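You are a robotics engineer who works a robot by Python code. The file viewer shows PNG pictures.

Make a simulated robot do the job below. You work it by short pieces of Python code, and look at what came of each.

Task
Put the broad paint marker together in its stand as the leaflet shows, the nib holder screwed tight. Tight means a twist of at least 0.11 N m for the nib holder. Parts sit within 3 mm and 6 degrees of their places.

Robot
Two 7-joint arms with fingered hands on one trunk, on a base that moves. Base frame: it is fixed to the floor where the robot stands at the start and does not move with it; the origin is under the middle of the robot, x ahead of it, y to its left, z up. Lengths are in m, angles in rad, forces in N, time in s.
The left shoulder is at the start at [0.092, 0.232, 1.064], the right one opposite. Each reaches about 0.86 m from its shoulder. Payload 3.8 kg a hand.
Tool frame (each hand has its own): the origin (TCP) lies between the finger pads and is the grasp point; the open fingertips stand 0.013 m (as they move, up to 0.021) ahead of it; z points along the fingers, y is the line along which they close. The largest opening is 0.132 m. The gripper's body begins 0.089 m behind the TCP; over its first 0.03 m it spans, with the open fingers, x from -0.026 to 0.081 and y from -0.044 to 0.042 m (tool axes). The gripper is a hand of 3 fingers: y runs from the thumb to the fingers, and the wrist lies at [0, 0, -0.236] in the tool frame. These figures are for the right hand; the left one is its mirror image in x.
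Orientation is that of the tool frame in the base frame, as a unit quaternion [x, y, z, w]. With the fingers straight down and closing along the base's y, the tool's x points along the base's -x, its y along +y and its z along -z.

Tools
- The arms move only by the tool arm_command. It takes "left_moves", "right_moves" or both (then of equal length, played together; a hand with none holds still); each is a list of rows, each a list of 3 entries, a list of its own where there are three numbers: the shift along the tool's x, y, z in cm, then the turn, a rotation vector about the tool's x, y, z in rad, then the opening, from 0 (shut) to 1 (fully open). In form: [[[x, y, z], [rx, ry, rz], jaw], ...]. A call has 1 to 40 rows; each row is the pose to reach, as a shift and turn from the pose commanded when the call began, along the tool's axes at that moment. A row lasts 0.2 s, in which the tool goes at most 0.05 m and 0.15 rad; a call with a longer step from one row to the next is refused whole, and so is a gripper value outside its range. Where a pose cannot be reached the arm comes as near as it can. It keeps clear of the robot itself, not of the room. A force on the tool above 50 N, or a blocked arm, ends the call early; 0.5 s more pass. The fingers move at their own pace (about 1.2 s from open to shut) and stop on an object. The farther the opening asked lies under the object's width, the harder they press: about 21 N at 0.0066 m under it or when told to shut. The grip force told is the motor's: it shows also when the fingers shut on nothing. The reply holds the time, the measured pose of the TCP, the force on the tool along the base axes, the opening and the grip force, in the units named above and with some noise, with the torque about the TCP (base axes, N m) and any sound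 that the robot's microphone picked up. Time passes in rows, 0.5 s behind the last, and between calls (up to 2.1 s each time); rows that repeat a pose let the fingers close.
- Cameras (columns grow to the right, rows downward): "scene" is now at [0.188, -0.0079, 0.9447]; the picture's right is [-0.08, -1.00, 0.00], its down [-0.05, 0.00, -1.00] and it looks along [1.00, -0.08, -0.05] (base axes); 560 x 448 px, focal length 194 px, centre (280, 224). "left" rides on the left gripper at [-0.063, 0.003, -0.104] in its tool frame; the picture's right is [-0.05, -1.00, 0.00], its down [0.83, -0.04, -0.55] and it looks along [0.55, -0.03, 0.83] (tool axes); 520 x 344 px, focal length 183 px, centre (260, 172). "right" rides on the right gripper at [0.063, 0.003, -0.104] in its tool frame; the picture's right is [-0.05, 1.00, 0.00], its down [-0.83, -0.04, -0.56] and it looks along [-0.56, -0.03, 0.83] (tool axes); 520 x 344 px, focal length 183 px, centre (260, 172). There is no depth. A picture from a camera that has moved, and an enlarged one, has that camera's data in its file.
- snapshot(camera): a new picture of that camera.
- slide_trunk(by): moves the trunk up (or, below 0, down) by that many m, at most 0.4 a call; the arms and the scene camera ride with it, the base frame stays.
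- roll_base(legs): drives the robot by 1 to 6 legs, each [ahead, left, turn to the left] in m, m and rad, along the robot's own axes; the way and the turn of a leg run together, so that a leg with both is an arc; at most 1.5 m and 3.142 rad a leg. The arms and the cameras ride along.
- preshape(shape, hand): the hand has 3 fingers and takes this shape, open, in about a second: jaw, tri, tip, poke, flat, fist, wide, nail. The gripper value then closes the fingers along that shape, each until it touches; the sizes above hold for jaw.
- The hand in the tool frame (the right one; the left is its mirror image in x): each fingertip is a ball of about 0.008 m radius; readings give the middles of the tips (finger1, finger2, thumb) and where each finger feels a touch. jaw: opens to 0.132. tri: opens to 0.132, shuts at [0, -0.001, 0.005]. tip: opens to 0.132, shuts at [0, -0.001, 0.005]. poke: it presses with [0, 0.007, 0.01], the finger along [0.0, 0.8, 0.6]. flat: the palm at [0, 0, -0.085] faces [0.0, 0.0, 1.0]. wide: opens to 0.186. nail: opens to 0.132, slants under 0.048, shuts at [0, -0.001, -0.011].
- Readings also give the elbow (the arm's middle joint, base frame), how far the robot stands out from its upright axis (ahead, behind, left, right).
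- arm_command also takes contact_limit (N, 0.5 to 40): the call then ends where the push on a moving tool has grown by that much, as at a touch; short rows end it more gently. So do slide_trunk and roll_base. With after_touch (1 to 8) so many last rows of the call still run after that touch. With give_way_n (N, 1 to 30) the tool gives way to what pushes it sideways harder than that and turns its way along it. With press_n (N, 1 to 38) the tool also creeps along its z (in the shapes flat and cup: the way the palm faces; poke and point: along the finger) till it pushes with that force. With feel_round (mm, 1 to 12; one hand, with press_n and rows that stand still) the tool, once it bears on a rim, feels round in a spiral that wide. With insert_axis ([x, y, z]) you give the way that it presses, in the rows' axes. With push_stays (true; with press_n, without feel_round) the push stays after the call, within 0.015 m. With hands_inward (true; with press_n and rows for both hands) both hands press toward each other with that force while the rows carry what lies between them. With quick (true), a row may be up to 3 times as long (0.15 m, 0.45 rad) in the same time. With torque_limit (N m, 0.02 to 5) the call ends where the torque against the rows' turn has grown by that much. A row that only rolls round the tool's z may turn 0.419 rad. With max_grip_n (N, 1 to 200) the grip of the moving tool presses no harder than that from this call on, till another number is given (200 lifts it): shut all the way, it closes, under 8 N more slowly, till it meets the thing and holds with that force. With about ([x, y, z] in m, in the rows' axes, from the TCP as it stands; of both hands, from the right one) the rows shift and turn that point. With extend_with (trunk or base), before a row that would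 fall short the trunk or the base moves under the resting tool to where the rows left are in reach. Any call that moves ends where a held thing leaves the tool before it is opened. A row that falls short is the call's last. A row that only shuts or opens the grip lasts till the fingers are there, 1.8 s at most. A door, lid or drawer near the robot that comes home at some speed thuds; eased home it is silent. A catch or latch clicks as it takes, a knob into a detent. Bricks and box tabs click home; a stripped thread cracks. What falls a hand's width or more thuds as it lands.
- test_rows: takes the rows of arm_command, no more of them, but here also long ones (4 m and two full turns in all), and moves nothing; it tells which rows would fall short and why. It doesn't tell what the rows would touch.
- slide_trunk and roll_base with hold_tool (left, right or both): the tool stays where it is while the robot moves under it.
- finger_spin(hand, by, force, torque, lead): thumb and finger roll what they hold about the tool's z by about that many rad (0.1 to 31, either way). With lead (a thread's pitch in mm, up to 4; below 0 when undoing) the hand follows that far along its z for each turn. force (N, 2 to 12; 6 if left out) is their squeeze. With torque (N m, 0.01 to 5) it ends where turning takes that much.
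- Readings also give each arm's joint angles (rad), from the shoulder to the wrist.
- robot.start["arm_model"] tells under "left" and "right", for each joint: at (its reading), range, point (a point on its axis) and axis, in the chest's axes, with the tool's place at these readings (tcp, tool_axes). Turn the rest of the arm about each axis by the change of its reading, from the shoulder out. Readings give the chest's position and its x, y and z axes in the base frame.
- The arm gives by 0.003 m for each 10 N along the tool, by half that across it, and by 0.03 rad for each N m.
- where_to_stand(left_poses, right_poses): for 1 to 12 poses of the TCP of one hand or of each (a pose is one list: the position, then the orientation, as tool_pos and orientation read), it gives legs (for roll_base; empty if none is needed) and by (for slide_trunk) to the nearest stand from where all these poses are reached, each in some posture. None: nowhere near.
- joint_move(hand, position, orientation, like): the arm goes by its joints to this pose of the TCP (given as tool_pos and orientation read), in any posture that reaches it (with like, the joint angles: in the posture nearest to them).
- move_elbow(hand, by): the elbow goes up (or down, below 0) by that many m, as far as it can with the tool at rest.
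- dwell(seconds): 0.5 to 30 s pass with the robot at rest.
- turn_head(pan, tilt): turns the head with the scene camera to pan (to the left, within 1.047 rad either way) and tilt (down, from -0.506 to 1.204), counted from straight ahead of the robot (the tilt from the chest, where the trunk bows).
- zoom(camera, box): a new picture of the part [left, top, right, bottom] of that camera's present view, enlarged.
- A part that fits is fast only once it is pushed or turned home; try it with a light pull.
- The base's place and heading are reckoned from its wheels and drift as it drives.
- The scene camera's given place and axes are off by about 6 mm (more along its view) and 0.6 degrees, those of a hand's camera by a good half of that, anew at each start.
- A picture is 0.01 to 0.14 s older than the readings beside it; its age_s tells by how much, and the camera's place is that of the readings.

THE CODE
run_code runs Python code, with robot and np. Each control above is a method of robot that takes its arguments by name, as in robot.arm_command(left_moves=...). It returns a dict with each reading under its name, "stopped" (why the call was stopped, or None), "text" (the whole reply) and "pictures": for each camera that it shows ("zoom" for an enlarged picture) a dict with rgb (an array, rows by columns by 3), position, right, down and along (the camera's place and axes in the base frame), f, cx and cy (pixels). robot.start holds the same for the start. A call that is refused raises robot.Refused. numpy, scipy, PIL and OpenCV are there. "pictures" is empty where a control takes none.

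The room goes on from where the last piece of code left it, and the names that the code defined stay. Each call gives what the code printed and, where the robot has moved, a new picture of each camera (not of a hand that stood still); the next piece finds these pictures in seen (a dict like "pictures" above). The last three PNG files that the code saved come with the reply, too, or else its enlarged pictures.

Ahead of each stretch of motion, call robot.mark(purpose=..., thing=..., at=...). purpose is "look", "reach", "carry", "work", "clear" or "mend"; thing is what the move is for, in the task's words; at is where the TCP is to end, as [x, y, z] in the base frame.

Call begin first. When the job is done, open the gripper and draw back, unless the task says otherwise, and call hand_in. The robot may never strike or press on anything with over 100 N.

Request:
begin()

```text
The code runs in /workdir/runs/start0.
t: 0.0
left_tool_pos: [0.3655, 0.0696, 1.077]
left_orientation: [-0.001, 1.0, 0.0, 0.0]
left_wrist_force: [0.3, 0.0, -0.4]
left_torque: [-0.03, 0.03, -0.01]
left_grip_width: 0.132
left_grip_force: 0.0
left_shape: jaw
left_fingertips: [[-0.0116, 0.0738, 0.0049], [0.0126, 0.0745, 0.0048], [0.0009, -0.0755, 0.0041]]
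left_joint angles: [2.52, 1.037, -1.162, 1.923, -0.929, 1.803, 0.005]
left_elbow: [0.3427, 0.3556, 1.2261]
right_tool_pos: [0.3182, -0.1925, 1.1134]
right_orientation: [-0.001, 1.0, 0.001, 0.0]
right_wrist_force: [-0.4, -0.4, -0.2]
right_torque: [0.02, 0.01, -0.03]
right_grip_width: 0.1322
right_grip_force: 0.1
right_shape: jaw
right_fingertips: [[0.0118, 0.0741, 0.0043], [-0.0114, 0.074, 0.0049], [0.0003, -0.0747, 0.0038]]
right_joint angles: [0.557, 2.56, 0.632, 1.937, -0.469, 1.62, 2.445]
right_elbow: [0.1178, -0.4116, 1.3109]
trunk travel left (down, up): [-0.35, 0.132]
robot x, y, heading: [0.0001, 0.0039, -0.001]
stands out: [0.453, 0.28, 0.42, 0.487]
chest position: [0.0466, -0.0001, 1.0487]
chest axes: [[0.874, 0.0, -0.4859], [0.0, 1.0, 0.0], [0.4859, 0.0, 0.874]]
head pan, tilt: [-0.082, 0.045]
at 0 s; pictures: scene, right, left
```

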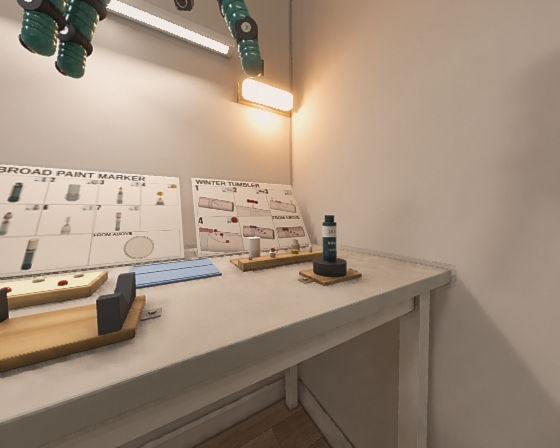

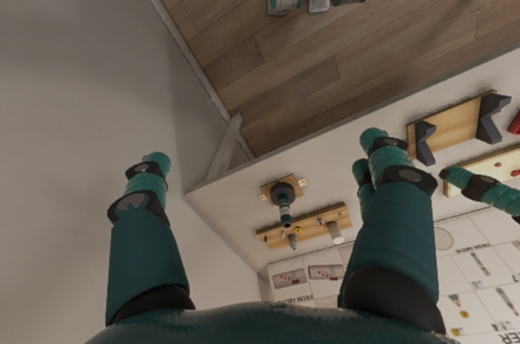

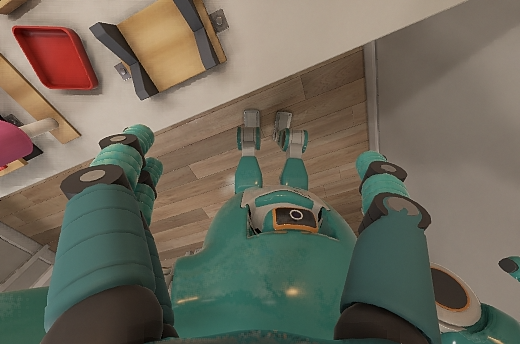

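```python
from PIL import Image
import pickle
def save(p,name):
    Image.fromarray(p['rgb']).save(name)
for k,v in robot.start.items():
    if k not in('pictures','text'): print(k,v)
for k,p in robot.start['pictures'].items():
    print(k,{a:b for a,b in p.items() if a!='rgb'})
z1=robot.zoom(camera='scene',box=[0,160,190,290]); save(z1['pictures']['zoom'],'a.png')
z2=robot.zoom(camera='scene',box=[220,200,380,300]); save(z2['pictures']['zoom'],'b.png')
z3=robot.zoom(camera='right',box=[240,165,370,265]); save(z3['pictures']['zoom'],'c.png')
print(z1['text'], z1['pictures']['zoom']['rgb'].shape)
```

```text
stopped None
t 0.0
left_tool_pos [0.3655, 0.0696, 1.077]
left_orientation [-0.001, 1.0, 0.0, 0.0]
left_wrist_force [0.3, 0.0, -0.4]
left_torque [-0.03, 0.03, -0.01]
left_grip_width 0.132
left_grip_force 0.0
left_shape jaw
left_fingertips [[-0.0116, 0.0738, 0.0049], [0.0126, 0.0745, 0.0048], [0.0009, -0.0755, 0.0041]]
left_joint angles [2.52, 1.037, -1.162, 1.923, -0.929, 1.803, 0.005]
left_elbow [0.3427, 0.3556, 1.2261]
right_tool_pos [0.3182, -0.1925, 1.1134]
right_orientation [-0.001, 1.0, 0.001, 0.0]
right_wrist_force [-0.4, -0.4, -0.2]
right_torque [0.02, 0.01, -0.03]
right_grip_width 0.1322
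right_grip_force 0.1
right_shape jaw
right_fingertips [[0.0118, 0.0741, 0.0043], [-0.0114, 0.074, 0.0049], [0.0003, -0.0747, 0.0038]]
right_joint angles [0.557, 2.56, 0.632, 1.937, -0.469, 1.62, 2.445]
right_elbow [0.1178, -0.4116, 1.3109]
trunk travel left (down, up) [-0.35, 0.132]
robot x, y, heading [0.0001, 0.0039, -0.001]
stands out [0.453, 0.28, 0.42, 0.487]
chest position [0.0466, -0.0001, 1.0487]
chest axes [[0.874, 0.0, -0.4859], [0.0, 1.0, 0.0], [0.4859, 0.0, 0.874]]
head pan, tilt [-0.082, 0.045]
arm_model {'left': {'at': [2.52043, 1.03655, -1.16256, 1.92335, -0.92939, 1.80345, 0.00454], 'range': [[-1.15192, 2.96706], [-0.40143, 2.56563], [-2.56563, 2.56563], [0.03491, 2.51327], [-2.86234, 2.86234], [-2.00713, 2.00713], [-3.00197, 3.00197]], 'point': [[0.02, 0.1739, 0.0], [0.0319, 0.232, 0.0353], [0.0736, 0.2768, 0.1102], [0.172, 0.3559, 0.2996], [0.1733, 0.2673, 0.3453], [0.15, 0.0704, 0.386], [0.1768, 0.0703, 0.3379]], 'axis': [[0.0, -0.9553, -0.2955], [-0.8132, -0.172, 0.5561], [-0.4312, -0.4637, -0.774], [0.9015, -0.1872, -0.3901], [0.1151, 0.9728, -0.2009], [0.8736, -0.0029, 0.4866], [-0.4866, 0.001, 0.8736]], 'slides': [False, False, False, False, False, False, False], 'tcp': [0.265, 0.0701, 0.1795], 'tool_axes': [[-0.8736, -0.0016, -0.4866], [-0.0009, 1.0, -0.0017], [0.4866, -0.001, -0.8736]]}, 'right': {'at': [0.55624, 2.55987, 0.63111, 1.93714, -0.47037, 1.61967, 2.44521], 'range': [[-1.15192, 2.96706], [-0.40143, 2.56563], [-2.56563, 2.56563], [0.03491, 2.51327], [-2.86234, 2.86234], [-2.00713, 2.00713], [-3.00197, 3.00197]], 'point': [[0.02, -0.1739, 0.0], [0.0308, -0.242, 0.0029], [-0.0017, -0.2979, 0.0749], [-0.0643, -0.4106, 0.2625], [-0.0178, -0.3472, 0.3239], [0.0907, -0.1922, 0.3958], [0.1174, -0.1922, 0.3477]], 'axis': [[0.0, -0.9553, 0.2955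], [-0.8492, -0.156, -0.5044], [-0.3358, -0.5777, 0.744], [-0.8301, 0.5548, 0.0562], [0.536, 0.7659, 0.3551], [-0.6702, 0.6418, -0.3727], [0.4866, 0.0007, -0.8736]], 'slides': [False, False, False, False, False, False, False], 'tcp': [0.2057, -0.1921, 0.1893], 'tool_axes': [[-0.8736, 0.0005, -0.4866], [0.0001, 1.0, 0.0009], [0.4866, 0.0007, -0.8736]]}}
scene {'position': array([ 0.188 , -0.0079,  0.9447]), 'right': array([-0.0812, -0.9967,  0.    ]), 'down': array([-0.0451,  0.0037, -0.999 ]), 'along': array([ 0.9957, -0.0811, -0.0452]), 'f': 193.9, 'cx': 280.0, 'cy': 224.0, 'age_s': 0.027}
right {'position': array([ 0.2542, -0.1896,  1.2196]), 'right': array([5.230e-02, 9.986e-01, 5.000e-04]), 'down': array([ 0.8302, -0.0438,  0.5559]), 'along': array([ 0.5552, -0.0286, -0.8312]), 'f': 183.0, 'cx': 260.0, 'cy': 172.0, 'age_s': 0.017}
left {'position': array([0.4276, 0.0734, 1.1811]), 'right': array([ 5.320e-02, -9.986e-01,  8.000e-04]), 'down': array([-0.832 , -0.0438,  0.5531]), 'along': array([-0.5522, -0.03  , -0.8331]), 'f': 183.0, 'cx': 260.0, 'cy': 172.0, 'age_s': 0.038}
2.95 times; it has an f, cx and cy of its own (448, 560, 3)
at 0 s; pictures: a.png, b.png, c.png
```

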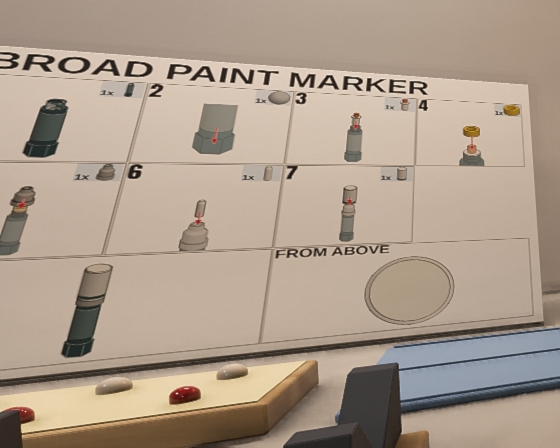

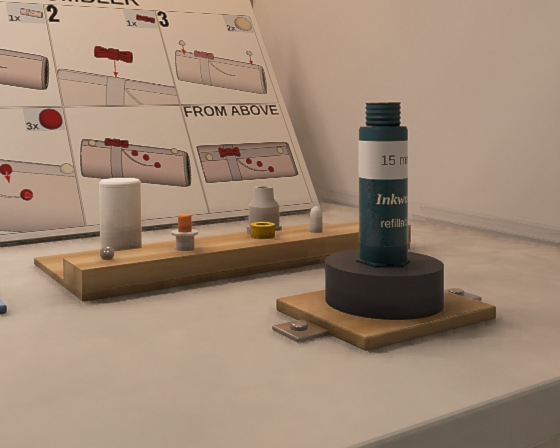

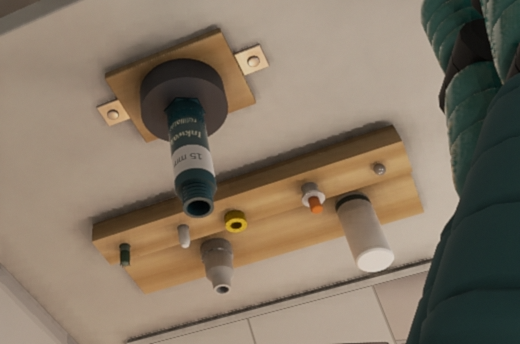

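```python
def zs(cam,box,name):
    p=robot.zoom(camera=cam,box=box)['pictures']['zoom']
    Image.fromarray(p['rgb']).resize((p['rgb'].shape[1]*2,p['rgb'].shape[0]*2),Image.LANCZOS).save(name)
    return p
a=zs('scene',[0,175,93,249],'a.png')
b=zs('scene',[88,175,181,249],'b.png')
c=zs('scene',[235,215,328,289],'c.png')
```

```text
at 0 s; pictures: a.png, b.png, c.png
```

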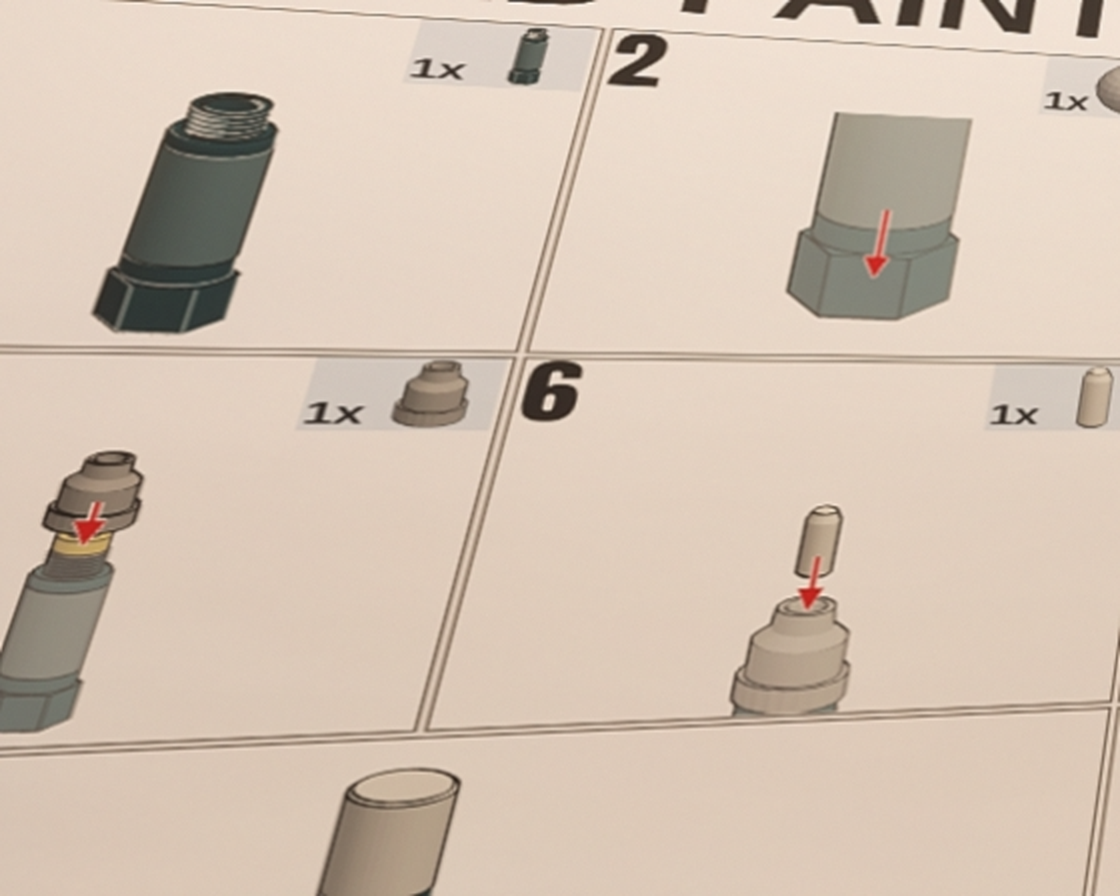

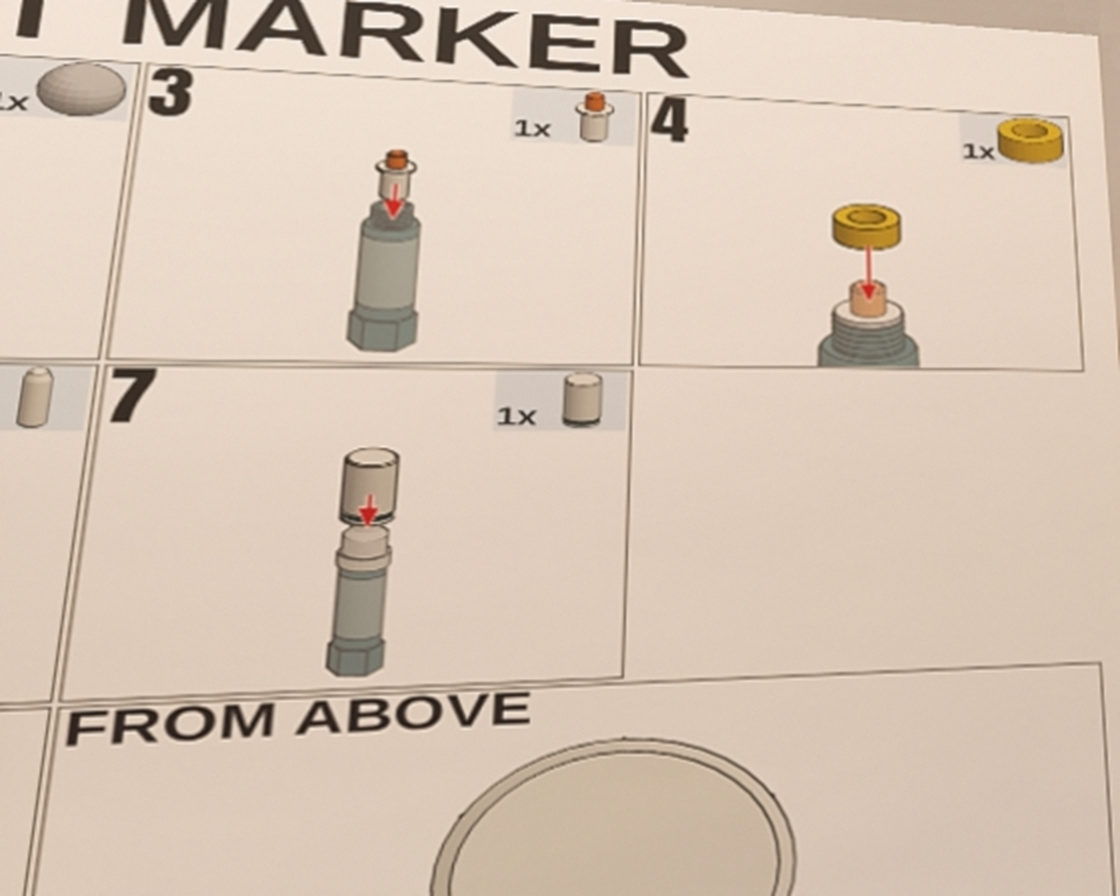

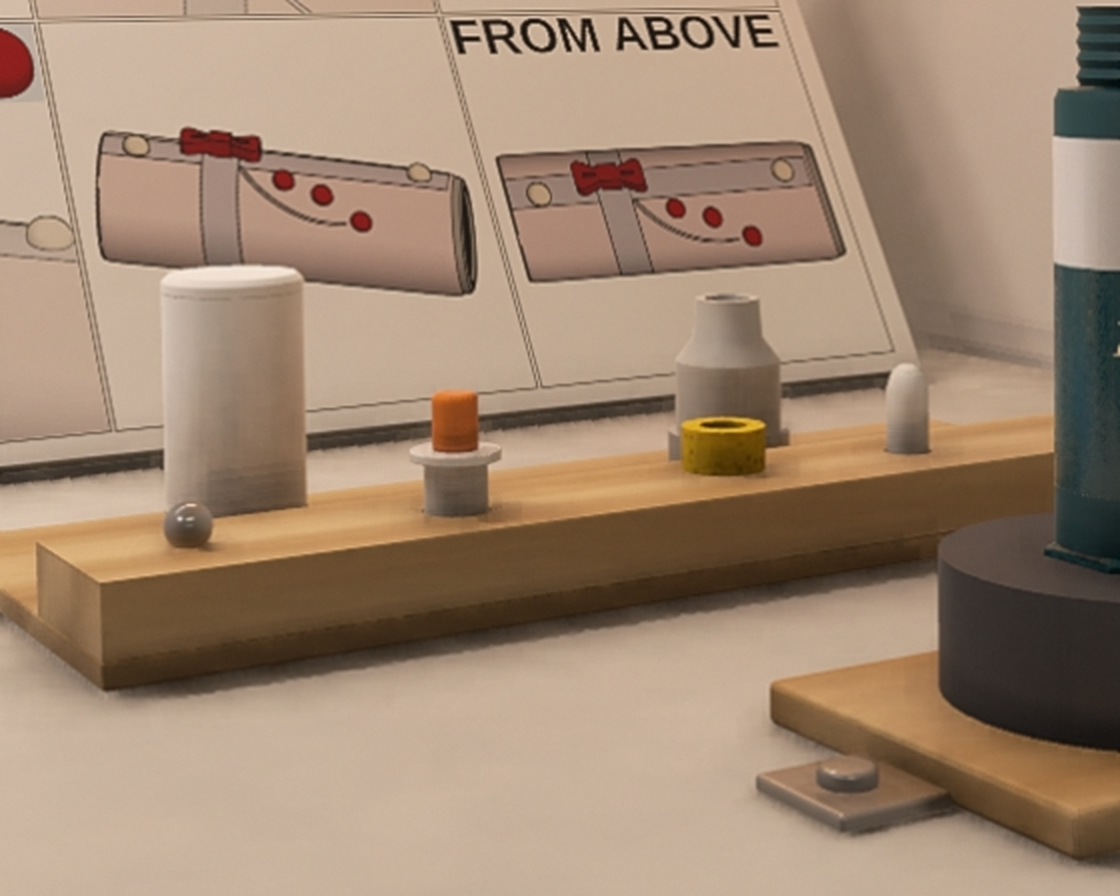

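```python
d=zs('scene',[285,205,378,279],'a.png')
e=zs('right',[250,195,337,253],'b.png')
f=zs('right',[280,205,367,263],'c.png')
for p in (c,d,e,f): print({a:b for a,b in p.items() if a!='rgb'}, p['rgb'].shape)
```

```text
{'position': array([ 0.188 , -0.0079,  0.9447]), 'right': array([-0.0812, -0.9967,  0.    ]), 'down': array([-0.0451,  0.0037, -0.999 ]), 'along': array([ 0.9957, -0.0811, -0.0452]), 'f': 1167.7, 'cx': 271.0, 'cy': 55.4, 'age_s': 0.027} (448, 560, 3)
{'position': array([ 0.188 , -0.0079,  0.9447]), 'right': array([-0.0812, -0.9967,  0.    ]), 'down': array([-0.0451,  0.0037, -0.999 ]), 'along': array([ 0.9957, -0.0811, -0.0452]), 'f': 1167.7, 'cx': -30.1, 'cy': 115.6, 'age_s': 0.027} (448, 560, 3)
{'position': array([ 0.2542, -0.1896,  1.2196]), 'right': array([5.230e-02, 9.986e-01, 5.000e-04]), 'down': array([ 0.8302, -0.0438,  0.5559]), 'along': array([ 0.5552, -0.0286, -0.8312]), 'f': 1085.3, 'cx': 61.3, 'cy': -136.4, 'age_s': 0.017} (344, 520, 3)
{'position': array([ 0.2542, -0.1896,  1.2196]), 'right': array([5.230e-02, 9.986e-01, 5.000e-04]), 'down': array([ 0.8302, -0.0438,  0.5559]), 'along': array([ 0.5552, -0.0286, -0.8312]), 'f': 1085.3, 'cx': -116.6, 'cy': -195.7, 'age_s': 0.017} (344, 520, 3)
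at 0 s; pictures: a.png, b.png, c.png
```

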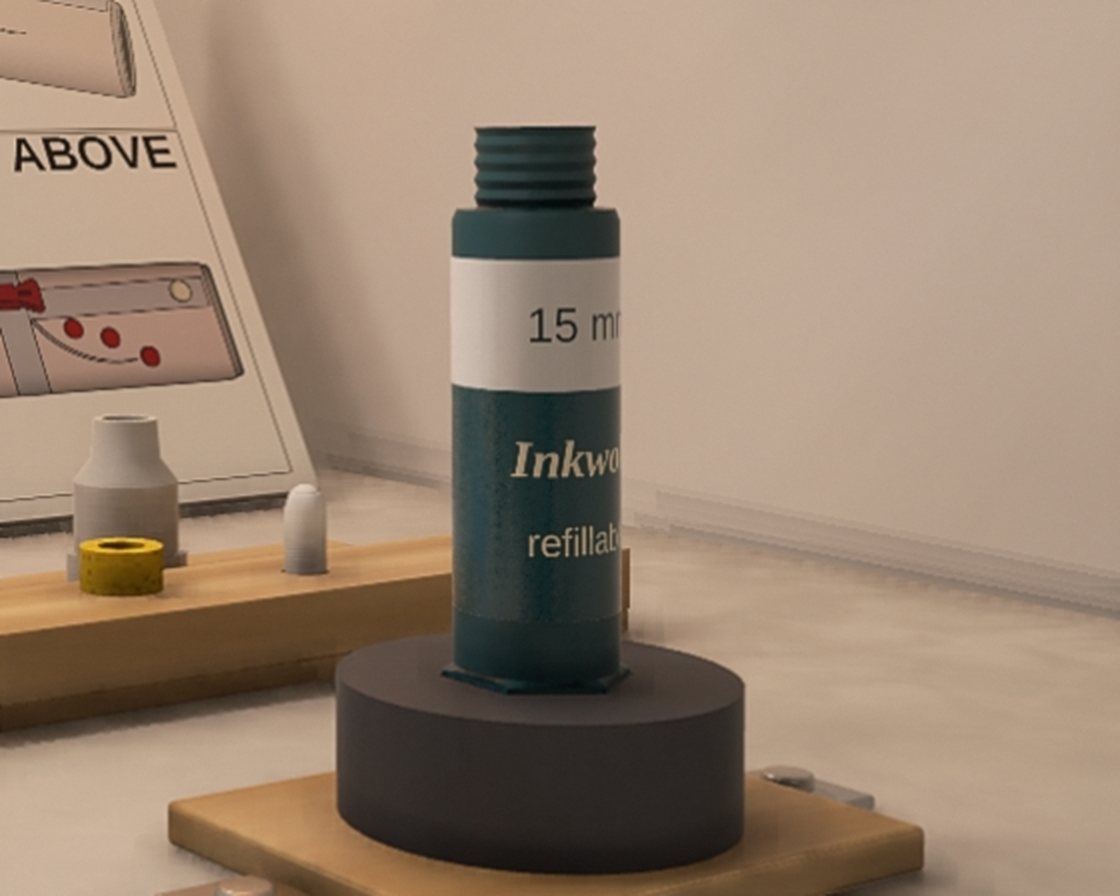

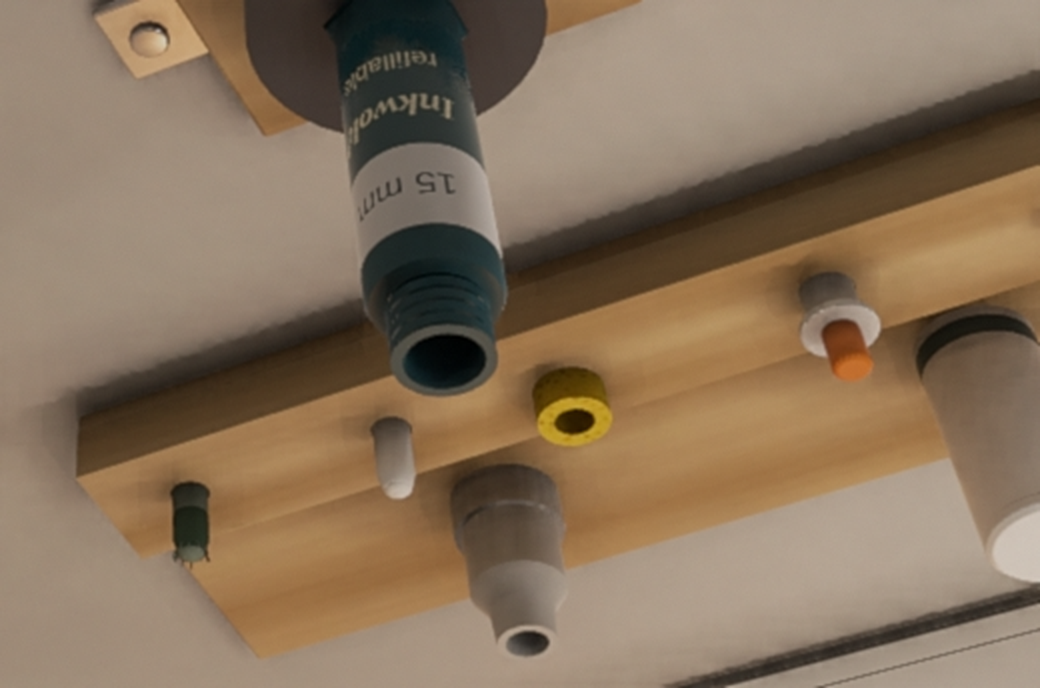

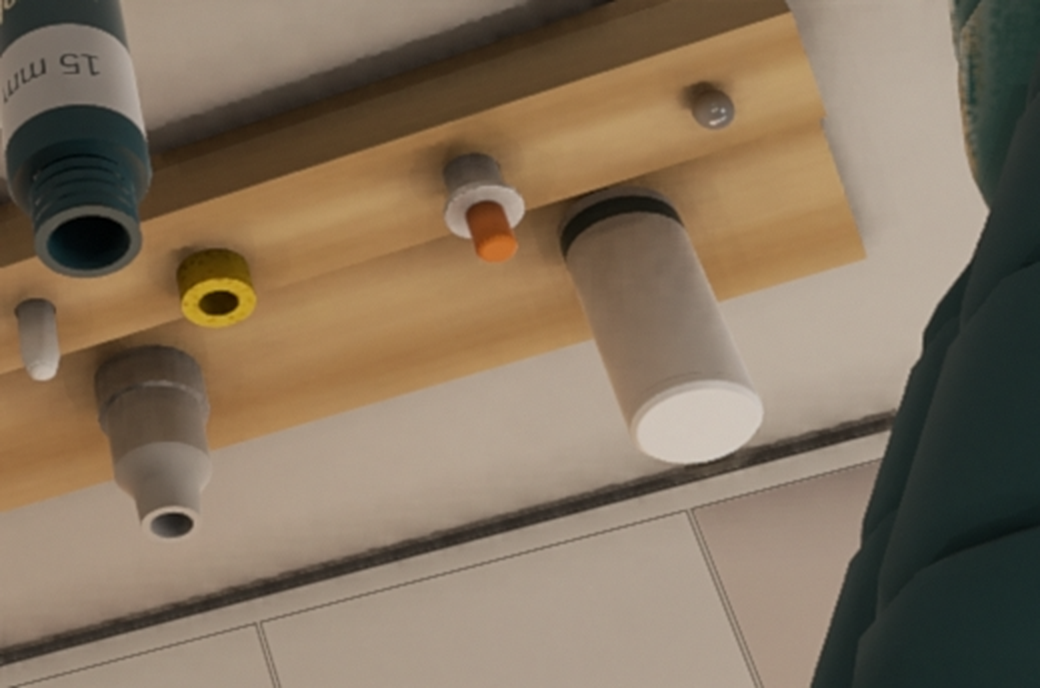

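```python
from scipy.spatial.transform import Rotation as Rot
np.set_printoptions(precision=4,suppress=True,linewidth=160)
def ray(p,u,v,s=2):
    u=u/s; v=v/s
    d=np.array(p['along'])+np.array(p['right'])*(u-p['cx'])/p['f']+np.array(p['down'])*(v-p['cy'])/p['f']
    return np.array(p['position']),d/np.linalg.norm(d)
def tri(rays):
    A=np.zeros((3,3));b=np.zeros(3)
    for o,d in rays:
        M=np.eye(3)-np.outer(d,d);A+=M;b+=M@o
    x=np.linalg.solve(A,b)
    return x,[round(float(np.linalg.norm(np.cross(x-o,d))),4) for o,d in rays]
def proj(p,X,s=2):
    q=np.array(X)-p['position']
    z=q@p['along']
    return np.array([(q@p['right'])/z*p['f']+p['cx'],(q@p['down'])/z*p['f']+p['cy']])*s
def onz(p,u,v,z,s=2):
    o,d=ray(p,u,v,s); return o+d*(z-o[2])/d[2]
S0={'c':c,'d':d,'e':e,'f':f}
obs0={'barrel':[(d,535.5,127),(e,444,360)],
'ball':[(c,188,524),(f,713,107)],
'valve':[(c,454,393),(f,496,246)],
'ring':[(c,723,424),(f,219,302)],
'holder':[(c,727,297),(f,171,523)],
'nib':[(c,906,365),(e,399,489)],
'cap':[(c,232,274),(f,698,421)],
'screwL':[(c,847,768),(None,0,0)],
'screwR':[(d,787,773),(e,149,40)],
'rackcorner':[(c,102,583),(f,790,10)],
}
P0={}
for k,o in obs0.items():
    if o[1][0] is None: continue
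    x,r=tri([ray(*q) for q in o]);P0[k]=x
    print(k,x,r,'depth scene',(x-c['position'])@c['along'])
```

```text
barrel [ 0.5861 -0.1452  0.9441] [0.0006, 0.0006] depth scene 0.4075847239521176
ball [0.6722 0.0262 0.8372] [0.0001, 0.0001] depth scene 0.48421540550890646
valve [ 0.6948 -0.0304  0.8597] [0.0007, 0.0007] depth scene 0.5102718626272936
ring [ 0.7296 -0.0949  0.846 ] [0.0001, 0.0001] depth scene 0.5507502579378117
holder [ 0.7946 -0.1069  0.8675] [0.0008, 0.0008] depth scene 0.6154724402185702
nib [ 0.7405 -0.1417  0.8575] [0.0006, 0.0006] depth scene 0.5649459921999569
cap [0.7373 0.0196 0.8813] [0.0008, 0.0008] depth scene 0.547595682920274
screwR [ 0.6104 -0.2023  0.8228] [0.0009, 0.0009] depth scene 0.44181783251689544
rackcorner [0.6443 0.0411 0.8322] [0.0001, 0.0001] depth scene 0.4554336168407268
at 0 s; pictures: none, as the robot has not moved
```

```python
sc=robot.start['pictures']['scene']; lc=robot.start['pictures']['left']; rc=robot.start['pictures']['right']
th=np.radians(22)
def uv(X): return np.array([X[0]*np.cos(th)+X[1]*np.sin(th),-X[0]*np.sin(th)+X[1]*np.cos(th),X[2]])
print('corner',tri([ray(sc,455,270,1),ray(rc,186,191,1)]))
for nm,p,u,v,z in [('edge',sc,455,270,.81),('edge',sc,0,420,.81),('edgeR',rc,186,191,.81),('edgeR',rc,500,57,.81),('edgeL',lc,460,3,.81),('edgeL',lc,60,175,.81),
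  ('foot',lc,255,110,0.0),('foot',lc,283,112,0.0),('wallR',rc,160,5,0),('wallR',rc,250,155,0),('wallL',lc,375,50,0),('wallL',lc,378,150,0),('leg',rc,238,117,0.0),('leaflet',sc,312,247,.81),('leaflet',sc,200,258,.81)]:
    X=onz(p,u,v,z,1);print(nm,X,uv(X))
for k,x in P0.items(): print(k,uv(x))
def qdown(yaw): return (Rot.from_euler('z',yaw)*Rot.from_quat([0,1,0,0])).as_quat()
poses=[list(P0[k]+[0,0,dz])+list(qdown(th)) for k,dz in [('barrel',0.0),('barrel',0.10),('ball',0),('holder',-0.02),('holder',0.12),('cap',0),('nib',0)]]
r=robot.where_to_stand(right_poses=poses);print(r['text'])
a=zs('left',[170,90,400,290],'a.png')
```

```text
corner (array([ 0.5659, -0.4113,  0.8286]), [0.0019, 0.0019])
edge [ 0.6232 -0.4756  0.81  ] [ 0.3997 -0.6744  0.81  ]
edge [0.3243 0.166  0.81  ] [0.3628 0.0324 0.81  ]
edgeR [ 0.5826 -0.4209  0.81  ] [ 0.3825 -0.6085  0.81  ]
edgeR [0.2896 0.2647 0.81  ] [0.3677 0.1369 0.81  ]
edgeL [ 0.5034 -0.2253  0.81  ] [ 0.3823 -0.3974  0.81  ]
edgeL [0.1469 0.5506 0.81  ] [0.3424 0.4554 0.81  ]
foot [0.1131 0.0874 0.    ] [0.1376 0.0387 0.    ]
foot [ 0.11  -0.091  0.   ] [ 0.068  -0.1255  0.    ]
wallR [ 0.0438 -0.6764  0.    ] [-0.2128 -0.6435  0.    ]
wallR [ 0.9107 -0.2989  0.    ] [ 0.7324 -0.6182  0.    ]
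wallL [ 0.4629 -0.5444  0.    ] [ 0.2253 -0.6781  0.    ]
wallL [-0.1214 -0.805   0.    ] [-0.4141 -0.7009  0.    ]
leg [ 0.62   -0.3551  0.    ] [ 0.4418 -0.5615  0.    ]
leaflet [ 0.9919 -0.2096  0.81  ] [ 0.8411 -0.5659  0.81  ]
leaflet [0.8123 0.1943 0.81  ] [ 0.8259 -0.1241  0.81  ]
barrel [ 0.4891 -0.3542  0.9441]
ball [ 0.6331 -0.2275  0.8372]
valve [ 0.6328 -0.2885  0.8597]
ring [ 0.6409 -0.3613  0.846 ]
holder [ 0.6967 -0.3968  0.8675]
nib [ 0.6335 -0.4088  0.8575]
cap [ 0.691  -0.258   0.8813]
screwR [ 0.4901 -0.4162  0.8228]
rackcorner [ 0.6128 -0.2032  0.8322]
legs: [[0.225, 0.0, 0.0], [0.0, 0.0, 0.262]]
by: 0.0
at 0 s; pictures: scene, a.png
```

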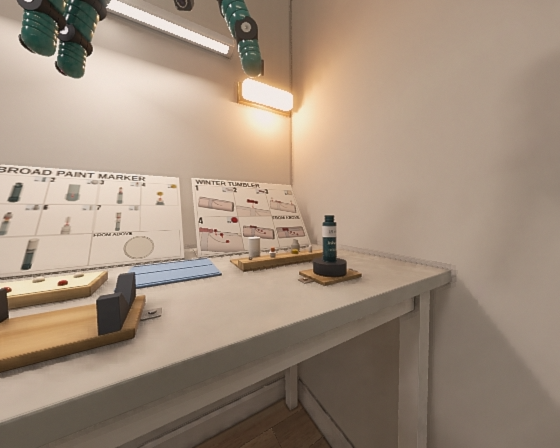

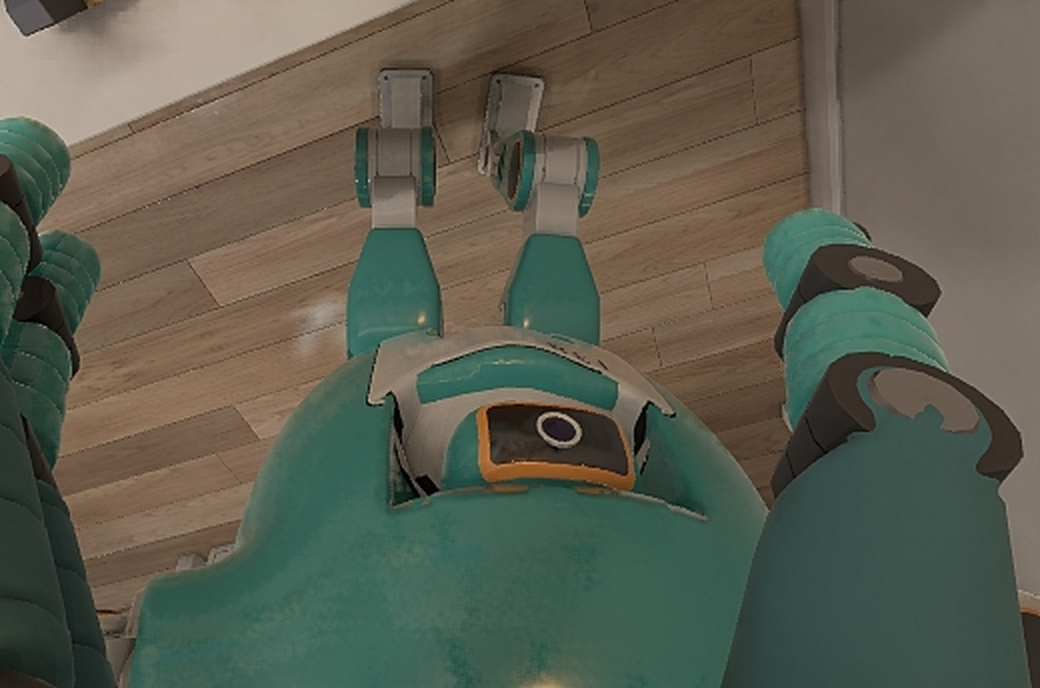

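```python
from scipy.optimize import least_squares
AM=robot.start['arm_model']
def fk(q,side='right'):
    m=AM[side];R=np.eye(3);t=np.zeros(3);pts=[]
    for i in range(7):
        p=np.array(m['point'][i]);a=np.array(m['axis'][i]);a=a/np.linalg.norm(a)
        pts.append(R@p+t)
        Ri=Rot.from_rotvec(a*(q[i]-m['at'][i])).as_matrix()
        t=t+R@(p-Ri@p);R=R@Ri
    return R@np.array(m['tcp'])+t,R@np.array(m['tool_axes']).T,pts
CP=np.array(robot.start['chest position']);CA=np.array(robot.start['chest axes']).T
p,R,pts=fk(AM['right']['at']);print(CP+CA@p,(CA@R).round(2),CP+CA@pts[3])
def ik(Xb,Rb,q0):
    lo,hi=np.array(AM['right']['range']).T
    def res(q):
        p,R,_=fk(q)
        return np.r_[(CP+CA@p-Xb)*100,Rot.from_matrix((CA@R).T@Rb).as_rotvec()*10,(q-q0)*0.05]
    s=least_squares(res,np.clip(q0,lo+.03,hi-.03),bounds=(lo+.02,hi-.02));p,R,pts=fk(s.x)
    return s.x,np.linalg.norm(CP+CA@p-Xb),CP+CA@pts[3]
for bx,by,bh in [(0.175,-0.045,np.radians(18))]:
    Rb=Rot.from_euler('z',bh).as_matrix()
    for yaw in (0,):
        q=np.array(AM['right']['at'])
        for k,dz in [('barrel',0.08),('ball',0.05),('ball',0),('barrel',0.0),('holder',-0.02),('holder',0.13),('cap',0),('cap',0.17),('barrel',0.12),('nib',0)]:
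            X=Rb.T@(P0[k]+[0,0,dz]-[bx,by,0]);Rt=Rb.T@Rot.from_quat(qdown(yaw)).as_matrix()
            q,e_,el=ik(X,Rt,q);print(k,dz,q.round(2),round(e_,4),uv(Rb@el+[bx,by,0]).round(2))
print(uv([0.175,-0.045,0]))
```

```text
[ 0.3184 -0.1922  1.1142] [[-1.  0.  0.]
 [ 0.  1.  0.]
 [-0.  0. -1.]] [ 0.118  -0.4107  1.3094]
barrel 0.08 [ 0.47  2.53  0.44  2.08 -0.62  1.36  2.67] 0.0 [ 0.25 -0.54  1.3 ]
ball 0.05 [-0.88  2.55  1.55  1.88 -1.29  1.11  2.98] 0.0149 [ 0.42 -0.55  1.15]
ball 0 [-1.01  2.55  1.55  1.9  -1.39  1.01  2.98] 0.0171 [ 0.42 -0.56  1.12]
barrel 0.0 [-0.15  2.27  1.01  2.22 -1.    1.39  2.98] 0.0 [ 0.31 -0.59  1.22]
holder -0.02 [-1.04  2.55  1.57  1.46 -1.35  1.37  2.58] 0.003 [ 0.42 -0.56  1.12]
holder 0.13 [-0.74  2.55  1.57  1.32 -1.21  1.64  2.52] 0.0038 [ 0.41 -0.54  1.17]
cap 0 [-0.94  2.55  1.57  1.75 -1.36  1.08  2.89] 0.0172 [ 0.42 -0.55  1.14]
cap 0.17 [-0.59  2.55  1.57  1.57 -1.12  1.34  2.81] 0.0172 [ 0.4  -0.54  1.2 ]
barrel 0.12 [-0.25  2.29  1.44  1.95 -0.86  1.78  2.98] 0.0 [ 0.32 -0.59  1.22]
nib 0 [-0.73  2.44  1.2   1.69 -1.2   1.29  2.64] 0.0 [ 0.39 -0.57  1.17]
[ 0.1454 -0.1073  0.    ]
at 0 s; pictures: none, as the robot has not moved
```

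```python
a=zs('scene',[400,240,493,314],'a.png')
b=zs('right',[160,100,290,220],'b.png')
g=zs('scene',[250,340,390,448],'c.png')
```

```text
at 0 s; pictures: a.png, b.png, c.png
```

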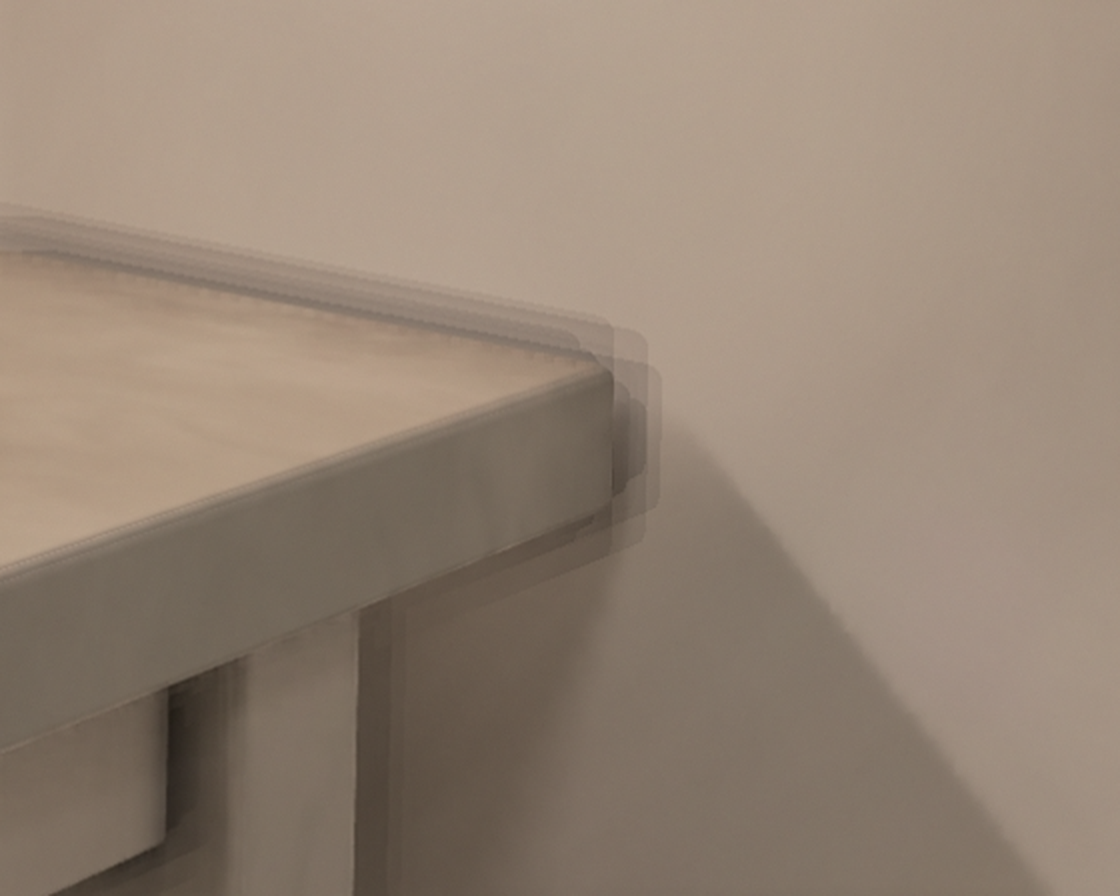

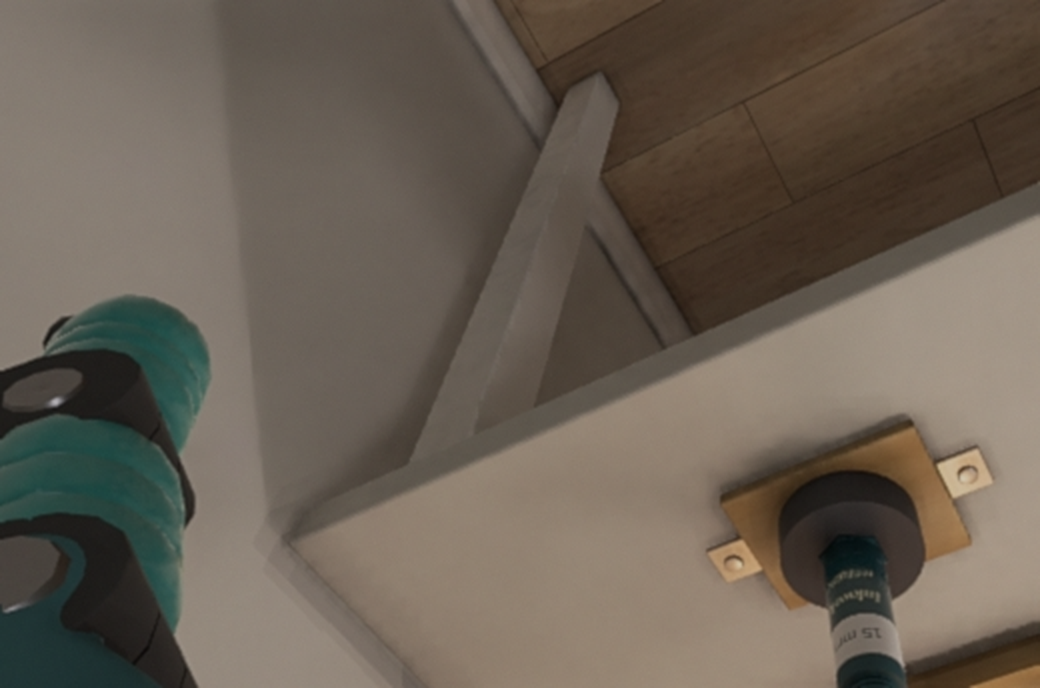

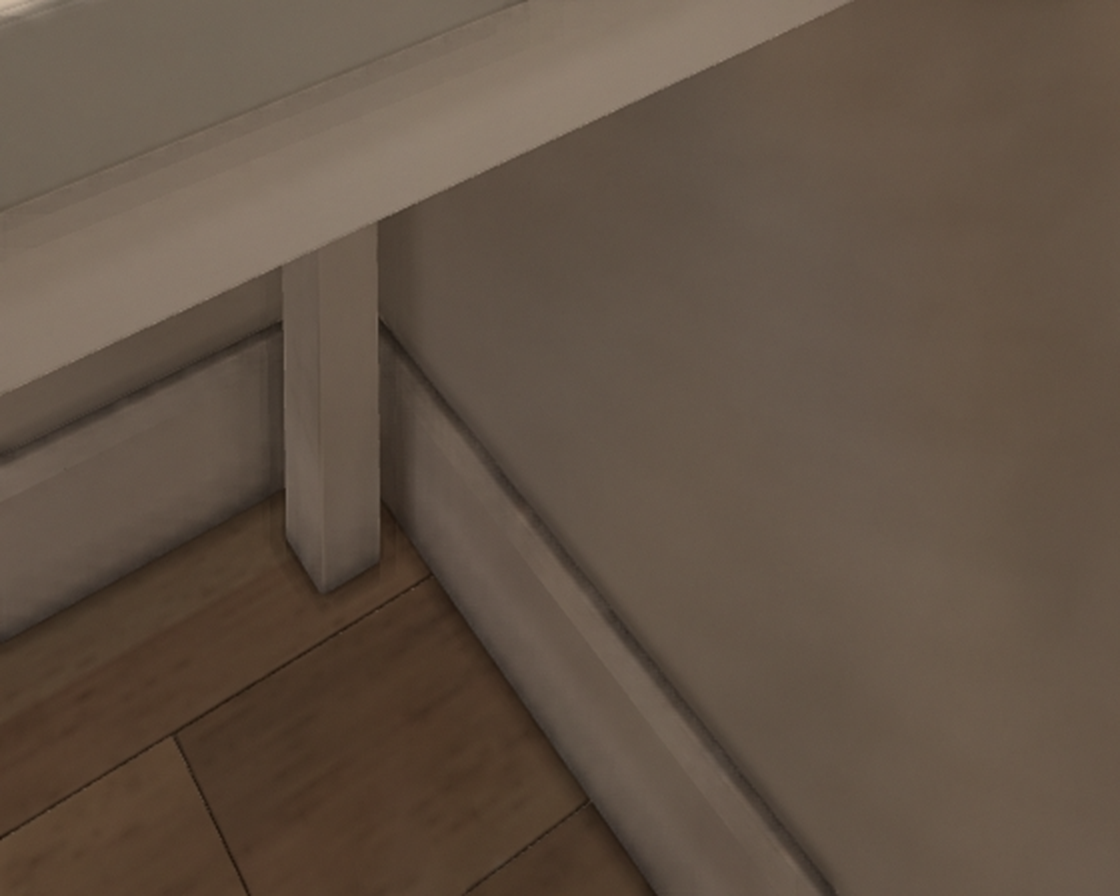

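```python
X,r_=tri([ray(a,610,368),ray(b,291,543)]);print('corner',X,uv(X),r_)
for p,u,v in [(g,385,503),(g,655,895),(b,495,5),(b,695,335)]:
    X=onz(p,u,v,0);print(X,uv(X))
lo,hi=np.array(AM['right']['range']).T
rng=np.random.default_rng(0)
def ik0(Xb,Rb,q0,cp=CP):
    def res(q):
        p,R,_=fk(q)
        return np.r_[(cp+CA@p-Xb)*10,Rot.from_matrix((CA@R).T@Rb).as_rotvec()]
    s=least_squares(res,q0,bounds=(lo+.02,hi-.02),max_nfev=60);p,R,pts=fk(s.x)
    return s.x,s.cost,cp+CA@pts[3]
def survey(bx,by,bh,yaw,tg,n=25):
    Rb=Rot.from_euler('z',bh).as_matrix()
    for k,dz in tg:
        X=Rb.T@(P0[k]+[0,0,dz]-[bx,by,0]);Rt=Rb.T@Rot.from_quat(qdown(yaw)).as_matrix()
        sol=[]
        for i in range(n):
            q,c_,el=ik0(X,Rt,rng.uniform(lo+.1,hi-.1))
            if c_<1e-7: sol.append((np.minimum(q-lo,hi-q).min(),q,uv(Rb@el+[bx,by,0])))
        sol.sort(key=lambda s:s[2][2])
        print(k,dz)
        for s in sol[::max(1,len(sol)//6)]: print('   ',round(s[0],2),s[1].round(2),s[2].round(2))
survey(0.175,-0.0,np.radians(18),0,[('barrel',0.0),('barrel',0.1),('ball',0),('holder',-0.02)])
```

```text
corner [ 0.5846 -0.4213  0.8222] [ 0.3842 -0.6096  0.8222] [0.0016, 0.0016]
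[ 1.1341 -0.1786  0.    ] [ 0.9846 -0.5904  0.    ]
[ 0.9147 -0.2786 -0.    ] [ 0.7437 -0.601  -0.    ]
[ 0.5119 -0.4531  0.    ] [ 0.3049 -0.6119  0.    ]
[ 0.9425 -0.2591  0.    ] [ 0.7768 -0.5933  0.    ]
barrel 0.0
    0.26 [-0.6   2.07  1.49  2.25  2.03 -1.58 -0.17] [ 0.31 -0.59  1.16]
    0.02 [ 2.83  1.76 -1.97  2.39 -1.13  1.52  2.98] [ 0.31 -0.6   1.18]
    0.02 [ 2.84  1.76 -1.99  2.39 -1.13  1.52  2.98] [ 0.31 -0.6   1.18]
    0.02 [ 2.85  1.76 -2.    2.39 -1.13  1.52  2.98] [ 0.31 -0.59  1.18]
    0.03 [ 2.9  -0.37  2.06  2.39 -2.03 -1.46 -2.58] [ 0.41 -0.07  1.2 ]
    0.03 [ 2.93 -0.35  2.1   2.39 -2.04 -1.43 -2.57] [ 0.41 -0.07  1.21]
    0.06 [ 0.57  2.51  0.12  2.3  -0.75  1.12  2.61] [ 0.26 -0.51  1.29]
barrel 0.1
    0.02 [ 2.55 -0.34  1.36  2.2   0.96  1.99  0.38] [ 0.47 -0.09  1.14]
    0.02 [ 2.56 -0.34  1.36  2.2   0.96  1.99  0.38] [ 0.47 -0.09  1.14]
    0.08 [ 2.14  1.66 -0.87  2.18  2.22 -1.93 -0.05] [ 0.35 -0.59  1.16]
    0.02 [-0.61  2.14  1.8   2.05 -0.96  1.86  2.98] [ 0.32 -0.58  1.18]
    0.03 [ 2.86  1.71 -1.71  2.2  -0.92  1.78  2.97] [ 0.32 -0.59  1.2 ]
    0.05 [ 2.85 -0.35  1.7   2.2   0.91  1.77  0.55] [ 0.42 -0.07  1.2 ]
    0.08 [ 0.69  2.49  0.23  2.09 -0.62  1.45  2.57] [ 0.24 -0.51  1.29]
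    0.03 [ 0.71  2.54  0.18  2.09 -0.58  1.42  2.52] [ 0.23 -0.5   1.3 ]
ball 0
    0.02 [ 1.54  0.86 -0.69  1.92  1.38 -1.98 -0.  ] [ 0.5  -0.47  0.96]
    0.04 [ 1.55  0.87 -0.71  1.92  1.39 -1.97  0.  ] [ 0.5  -0.47  0.96]
    0.04 [ 1.55  0.87 -0.71  1.92  1.4  -1.96  0.  ] [ 0.5  -0.47  0.96]
    0.32 [ 1.79  1.04 -1.07  1.93  1.57 -1.68  0.03] [ 0.5  -0.49  1.04]
    0.35 [ 1.82  1.05 -1.11  1.93  1.58 -1.66  0.03] [ 0.5  -0.5   1.05]
    0.36 [ 1.83  1.05 -1.12  1.93  1.59 -1.65  0.03] [ 0.5  -0.5   1.05]
    0.5 [ 2.46  1.07 -1.97  1.93  1.91 -1.13 -0.06] [ 0.49 -0.46  1.19]
    0.02 [ 2.67  0.97 -2.26  1.92 -1.07  0.94  2.98] [ 0.48 -0.43  1.24]
    0.03 [ 2.67  0.97 -2.26  1.92 -1.06  0.93  2.98] [ 0.48 -0.43  1.24]
    0.05 [ 2.7   0.95 -2.3   1.92 -1.03  0.91  2.96] [ 0.48 -0.42  1.24]
holder -0.02
    0.02 [ 1.41  1.07 -0.47  1.62 -1.84  1.98  2.58] [ 0.46 -0.53  0.97]
    0.04 [ 1.42  1.09 -0.49  1.62  1.32 -1.97 -0.56] [ 0.46 -0.54  0.98]
    0.1 [ 1.46  1.14 -0.58  1.62  1.38 -1.91 -0.54] [ 0.45 -0.54  0.99]
    0.27 [ 1.61  1.26 -0.86  1.63  1.53 -1.74 -0.52] [ 0.45 -0.55  1.04]
    0.36 [ 1.72  1.3  -1.03  1.63  1.6  -1.65 -0.52] [ 0.44 -0.56  1.06]
    0.38 [ 1.79  1.32 -1.14  1.63 -1.5   1.6   2.62] [ 0.44 -0.56  1.07]
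    0.27 [ 2.39 -0.13  2.01  1.63 -1.71 -1.48 -2.23] [ 0.52 -0.15  1.11]
    0.51 [ 2.42  1.31 -2.06  1.63  1.96 -1.22 -0.61] [ 0.44 -0.53  1.18]
at 0 s; pictures: none, as the robot has not moved
```

```python
def survey2(bx,by,bh,yaw,tg,n=60):
    Rb=Rot.from_euler('z',bh).as_matrix()
    for k,dz in tg:
        X=Rb.T@(P0[k]+[0,0,dz]-[bx,by,0]);Rt=Rb.T@Rot.from_quat(qdown(yaw)).as_matrix()
        sol=[]
        for i in range(n):
            q0=rng.uniform(lo+.1,hi-.1);q0[5]=1.5;q0[6]=2;q0[4]=-1;q0[1]=rng.uniform(1,2.5)
            q,c_,el=ik0(X,Rt,q0)
            if c_<1e-7 and q[5]>0 and q[6]>0 and q[1]>0.5: sol.append((np.minimum(q-lo,hi-q).min(),q,uv(Rb@el+[bx,by,0])))
        sol.sort(key=lambda s:s[1][0])
        print(k,dz)
        for s in sol[::max(1,len(sol)//7)]: print('   ',round(s[0],2),s[1].round(2),s[2].round(2))
survey2(0.122,0.125,np.radians(21),0,[('barrel',0.0),('barrel',0.1),('ball',0),('holder',-0.02),('holder',0.13)],40)
```

```text
barrel 0.0
    0.03 [-1.12  1.69  1.84  2.11 -1.21  1.64  2.49] [ 0.22 -0.48  1.15]
    0.26 [-0.63  1.7   1.45  2.11 -1.23  1.75  2.53] [ 0.23 -0.49  1.12]
    0.16 [-0.25  1.67  1.15  2.12 -1.25  1.85  2.56] [ 0.24 -0.49  1.09]
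    0.05 [ 0.09  1.61  0.9   2.13 -1.28  1.96  2.6 ] [ 0.25 -0.5   1.06]
    0.04 [ 0.11  1.6   0.89  2.13 -1.28  1.97  2.6 ] [ 0.26 -0.5   1.06]
    0.02 [ 0.97  2.54 -0.61  2.18 -0.81  1.16  2.14] [ 0.21 -0.39  1.28]
    0.3 [ 1.96  2.19 -1.23  2.22 -1.16  1.62  2.45] [ 0.22 -0.47  1.15]
    0.25 [ 2.5   2.18 -1.69  2.22 -1.25  1.76  2.51] [ 0.23 -0.48  1.12]
barrel 0.1
    0.03 [-1.13  1.78  2.17  1.93 -1.1   1.95  2.52] [ 0.25 -0.48  1.16]
    0.02 [-0.91  1.79  1.98  1.92 -1.1   1.98  2.53] [ 0.25 -0.48  1.15]
    0.02 [-0.9   1.8   1.98  1.92 -1.1   1.99  2.53] [ 0.25 -0.48  1.15]
    0.02 [ 1.08  2.54 -0.46  1.97 -0.72  1.51  2.13] [ 0.19 -0.39  1.28]
    0.19 [ 1.53  2.2  -0.58  2.   -0.95  1.81  2.4 ] [ 0.22 -0.46  1.19]
    0.15 [ 1.63  2.17 -0.65  2.01 -0.97  1.85  2.43] [ 0.23 -0.46  1.18]
    0.14 [ 1.69  2.15 -0.7   2.01 -0.98  1.87  2.45] [ 0.23 -0.46  1.18]
ball 0
    0.21 [-0.65  2.36  1.05  1.83 -1.22  1.21  2.7 ] [ 0.41 -0.4   1.17]
    0.05 [-0.3   2.51  0.57  1.84 -0.98  0.99  2.58] [ 0.41 -0.36  1.22]
    0.02 [-0.27  2.54  0.51  1.84 -0.93  0.96  2.55] [ 0.41 -0.35  1.23]
    0.14 [ 1.28  1.28 -0.49  1.96 -1.65  1.86  2.84] [ 0.43 -0.43  0.99]
    0.16 [ 1.36  1.36 -0.64  1.97 -1.59  1.76  2.85] [ 0.43 -0.44  1.02]
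    0.15 [ 1.42  1.39 -0.72  1.97 -1.57  1.71  2.85] [ 0.43 -0.44  1.03]
    0.15 [ 1.46  1.41 -0.77  1.97 -1.55  1.68  2.85] [ 0.42 -0.44  1.04]
    0.16 [ 1.55  1.46 -0.91  1.97 -1.51  1.61  2.84] [ 0.42 -0.44  1.06]
    0.1 [ 2.74  1.38 -2.46  1.97 -1.18  1.02  2.71] [ 0.43 -0.39  1.22]
holder -0.02
    0.22 [-0.7   2.34  0.9   1.26 -1.03  1.27  2.07] [ 0.41 -0.41  1.16]
    0.15 [-0.55  2.41  0.63  1.26 -0.87  1.19  2.01] [ 0.41 -0.39  1.18]
    0.03 [-0.43  2.53  0.32  1.27 -0.62  1.08  1.89] [ 0.42 -0.36  1.2 ]
    0.15 [ 1.24  1.35 -0.38  1.42 -1.76  1.85  2.22] [ 0.41 -0.44  1.01]
    0.27 [ 1.35  1.45 -0.62  1.43 -1.63  1.73  2.24] [ 0.41 -0.45  1.04]
    0.36 [ 1.46  1.51 -0.81  1.43 -1.54  1.65  2.24] [ 0.4  -0.45  1.06]
    0.42 [ 1.58  1.55 -0.99  1.44 -1.48  1.59  2.24] [ 0.4  -0.45  1.08]
    0.58 [ 1.99  1.59 -1.57  1.45 -1.33  1.43  2.21] [ 0.4  -0.44  1.12]
holder 0.13
    0.22 [-0.58  2.35  1.18  1.05 -1.14  1.7   2.05] [ 0.4  -0.4   1.18]
    0.12 [-0.3   2.45  0.63  1.07 -0.85  1.56  1.95] [ 0.4  -0.37  1.22]
    0.07 [-0.23  2.5   0.47  1.07 -0.74  1.51  1.91] [ 0.4  -0.36  1.23]
    0.02 [-0.2   2.54  0.35  1.07 -0.65  1.48  1.87] [ 0.4  -0.35  1.24]
    0.02 [ 1.86  1.49 -0.86  1.27 -1.53  1.99  2.19] [ 0.43 -0.43  1.11]
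    0.04 [ 1.89  1.5  -0.91  1.27 -1.51  1.97  2.19] [ 0.42 -0.43  1.12]
    0.06 [ 1.92  1.52 -0.97  1.27 -1.49  1.95  2.19] [ 0.42 -0.43  1.12]
at 0 s; pictures: none, as the robot has not moved
```

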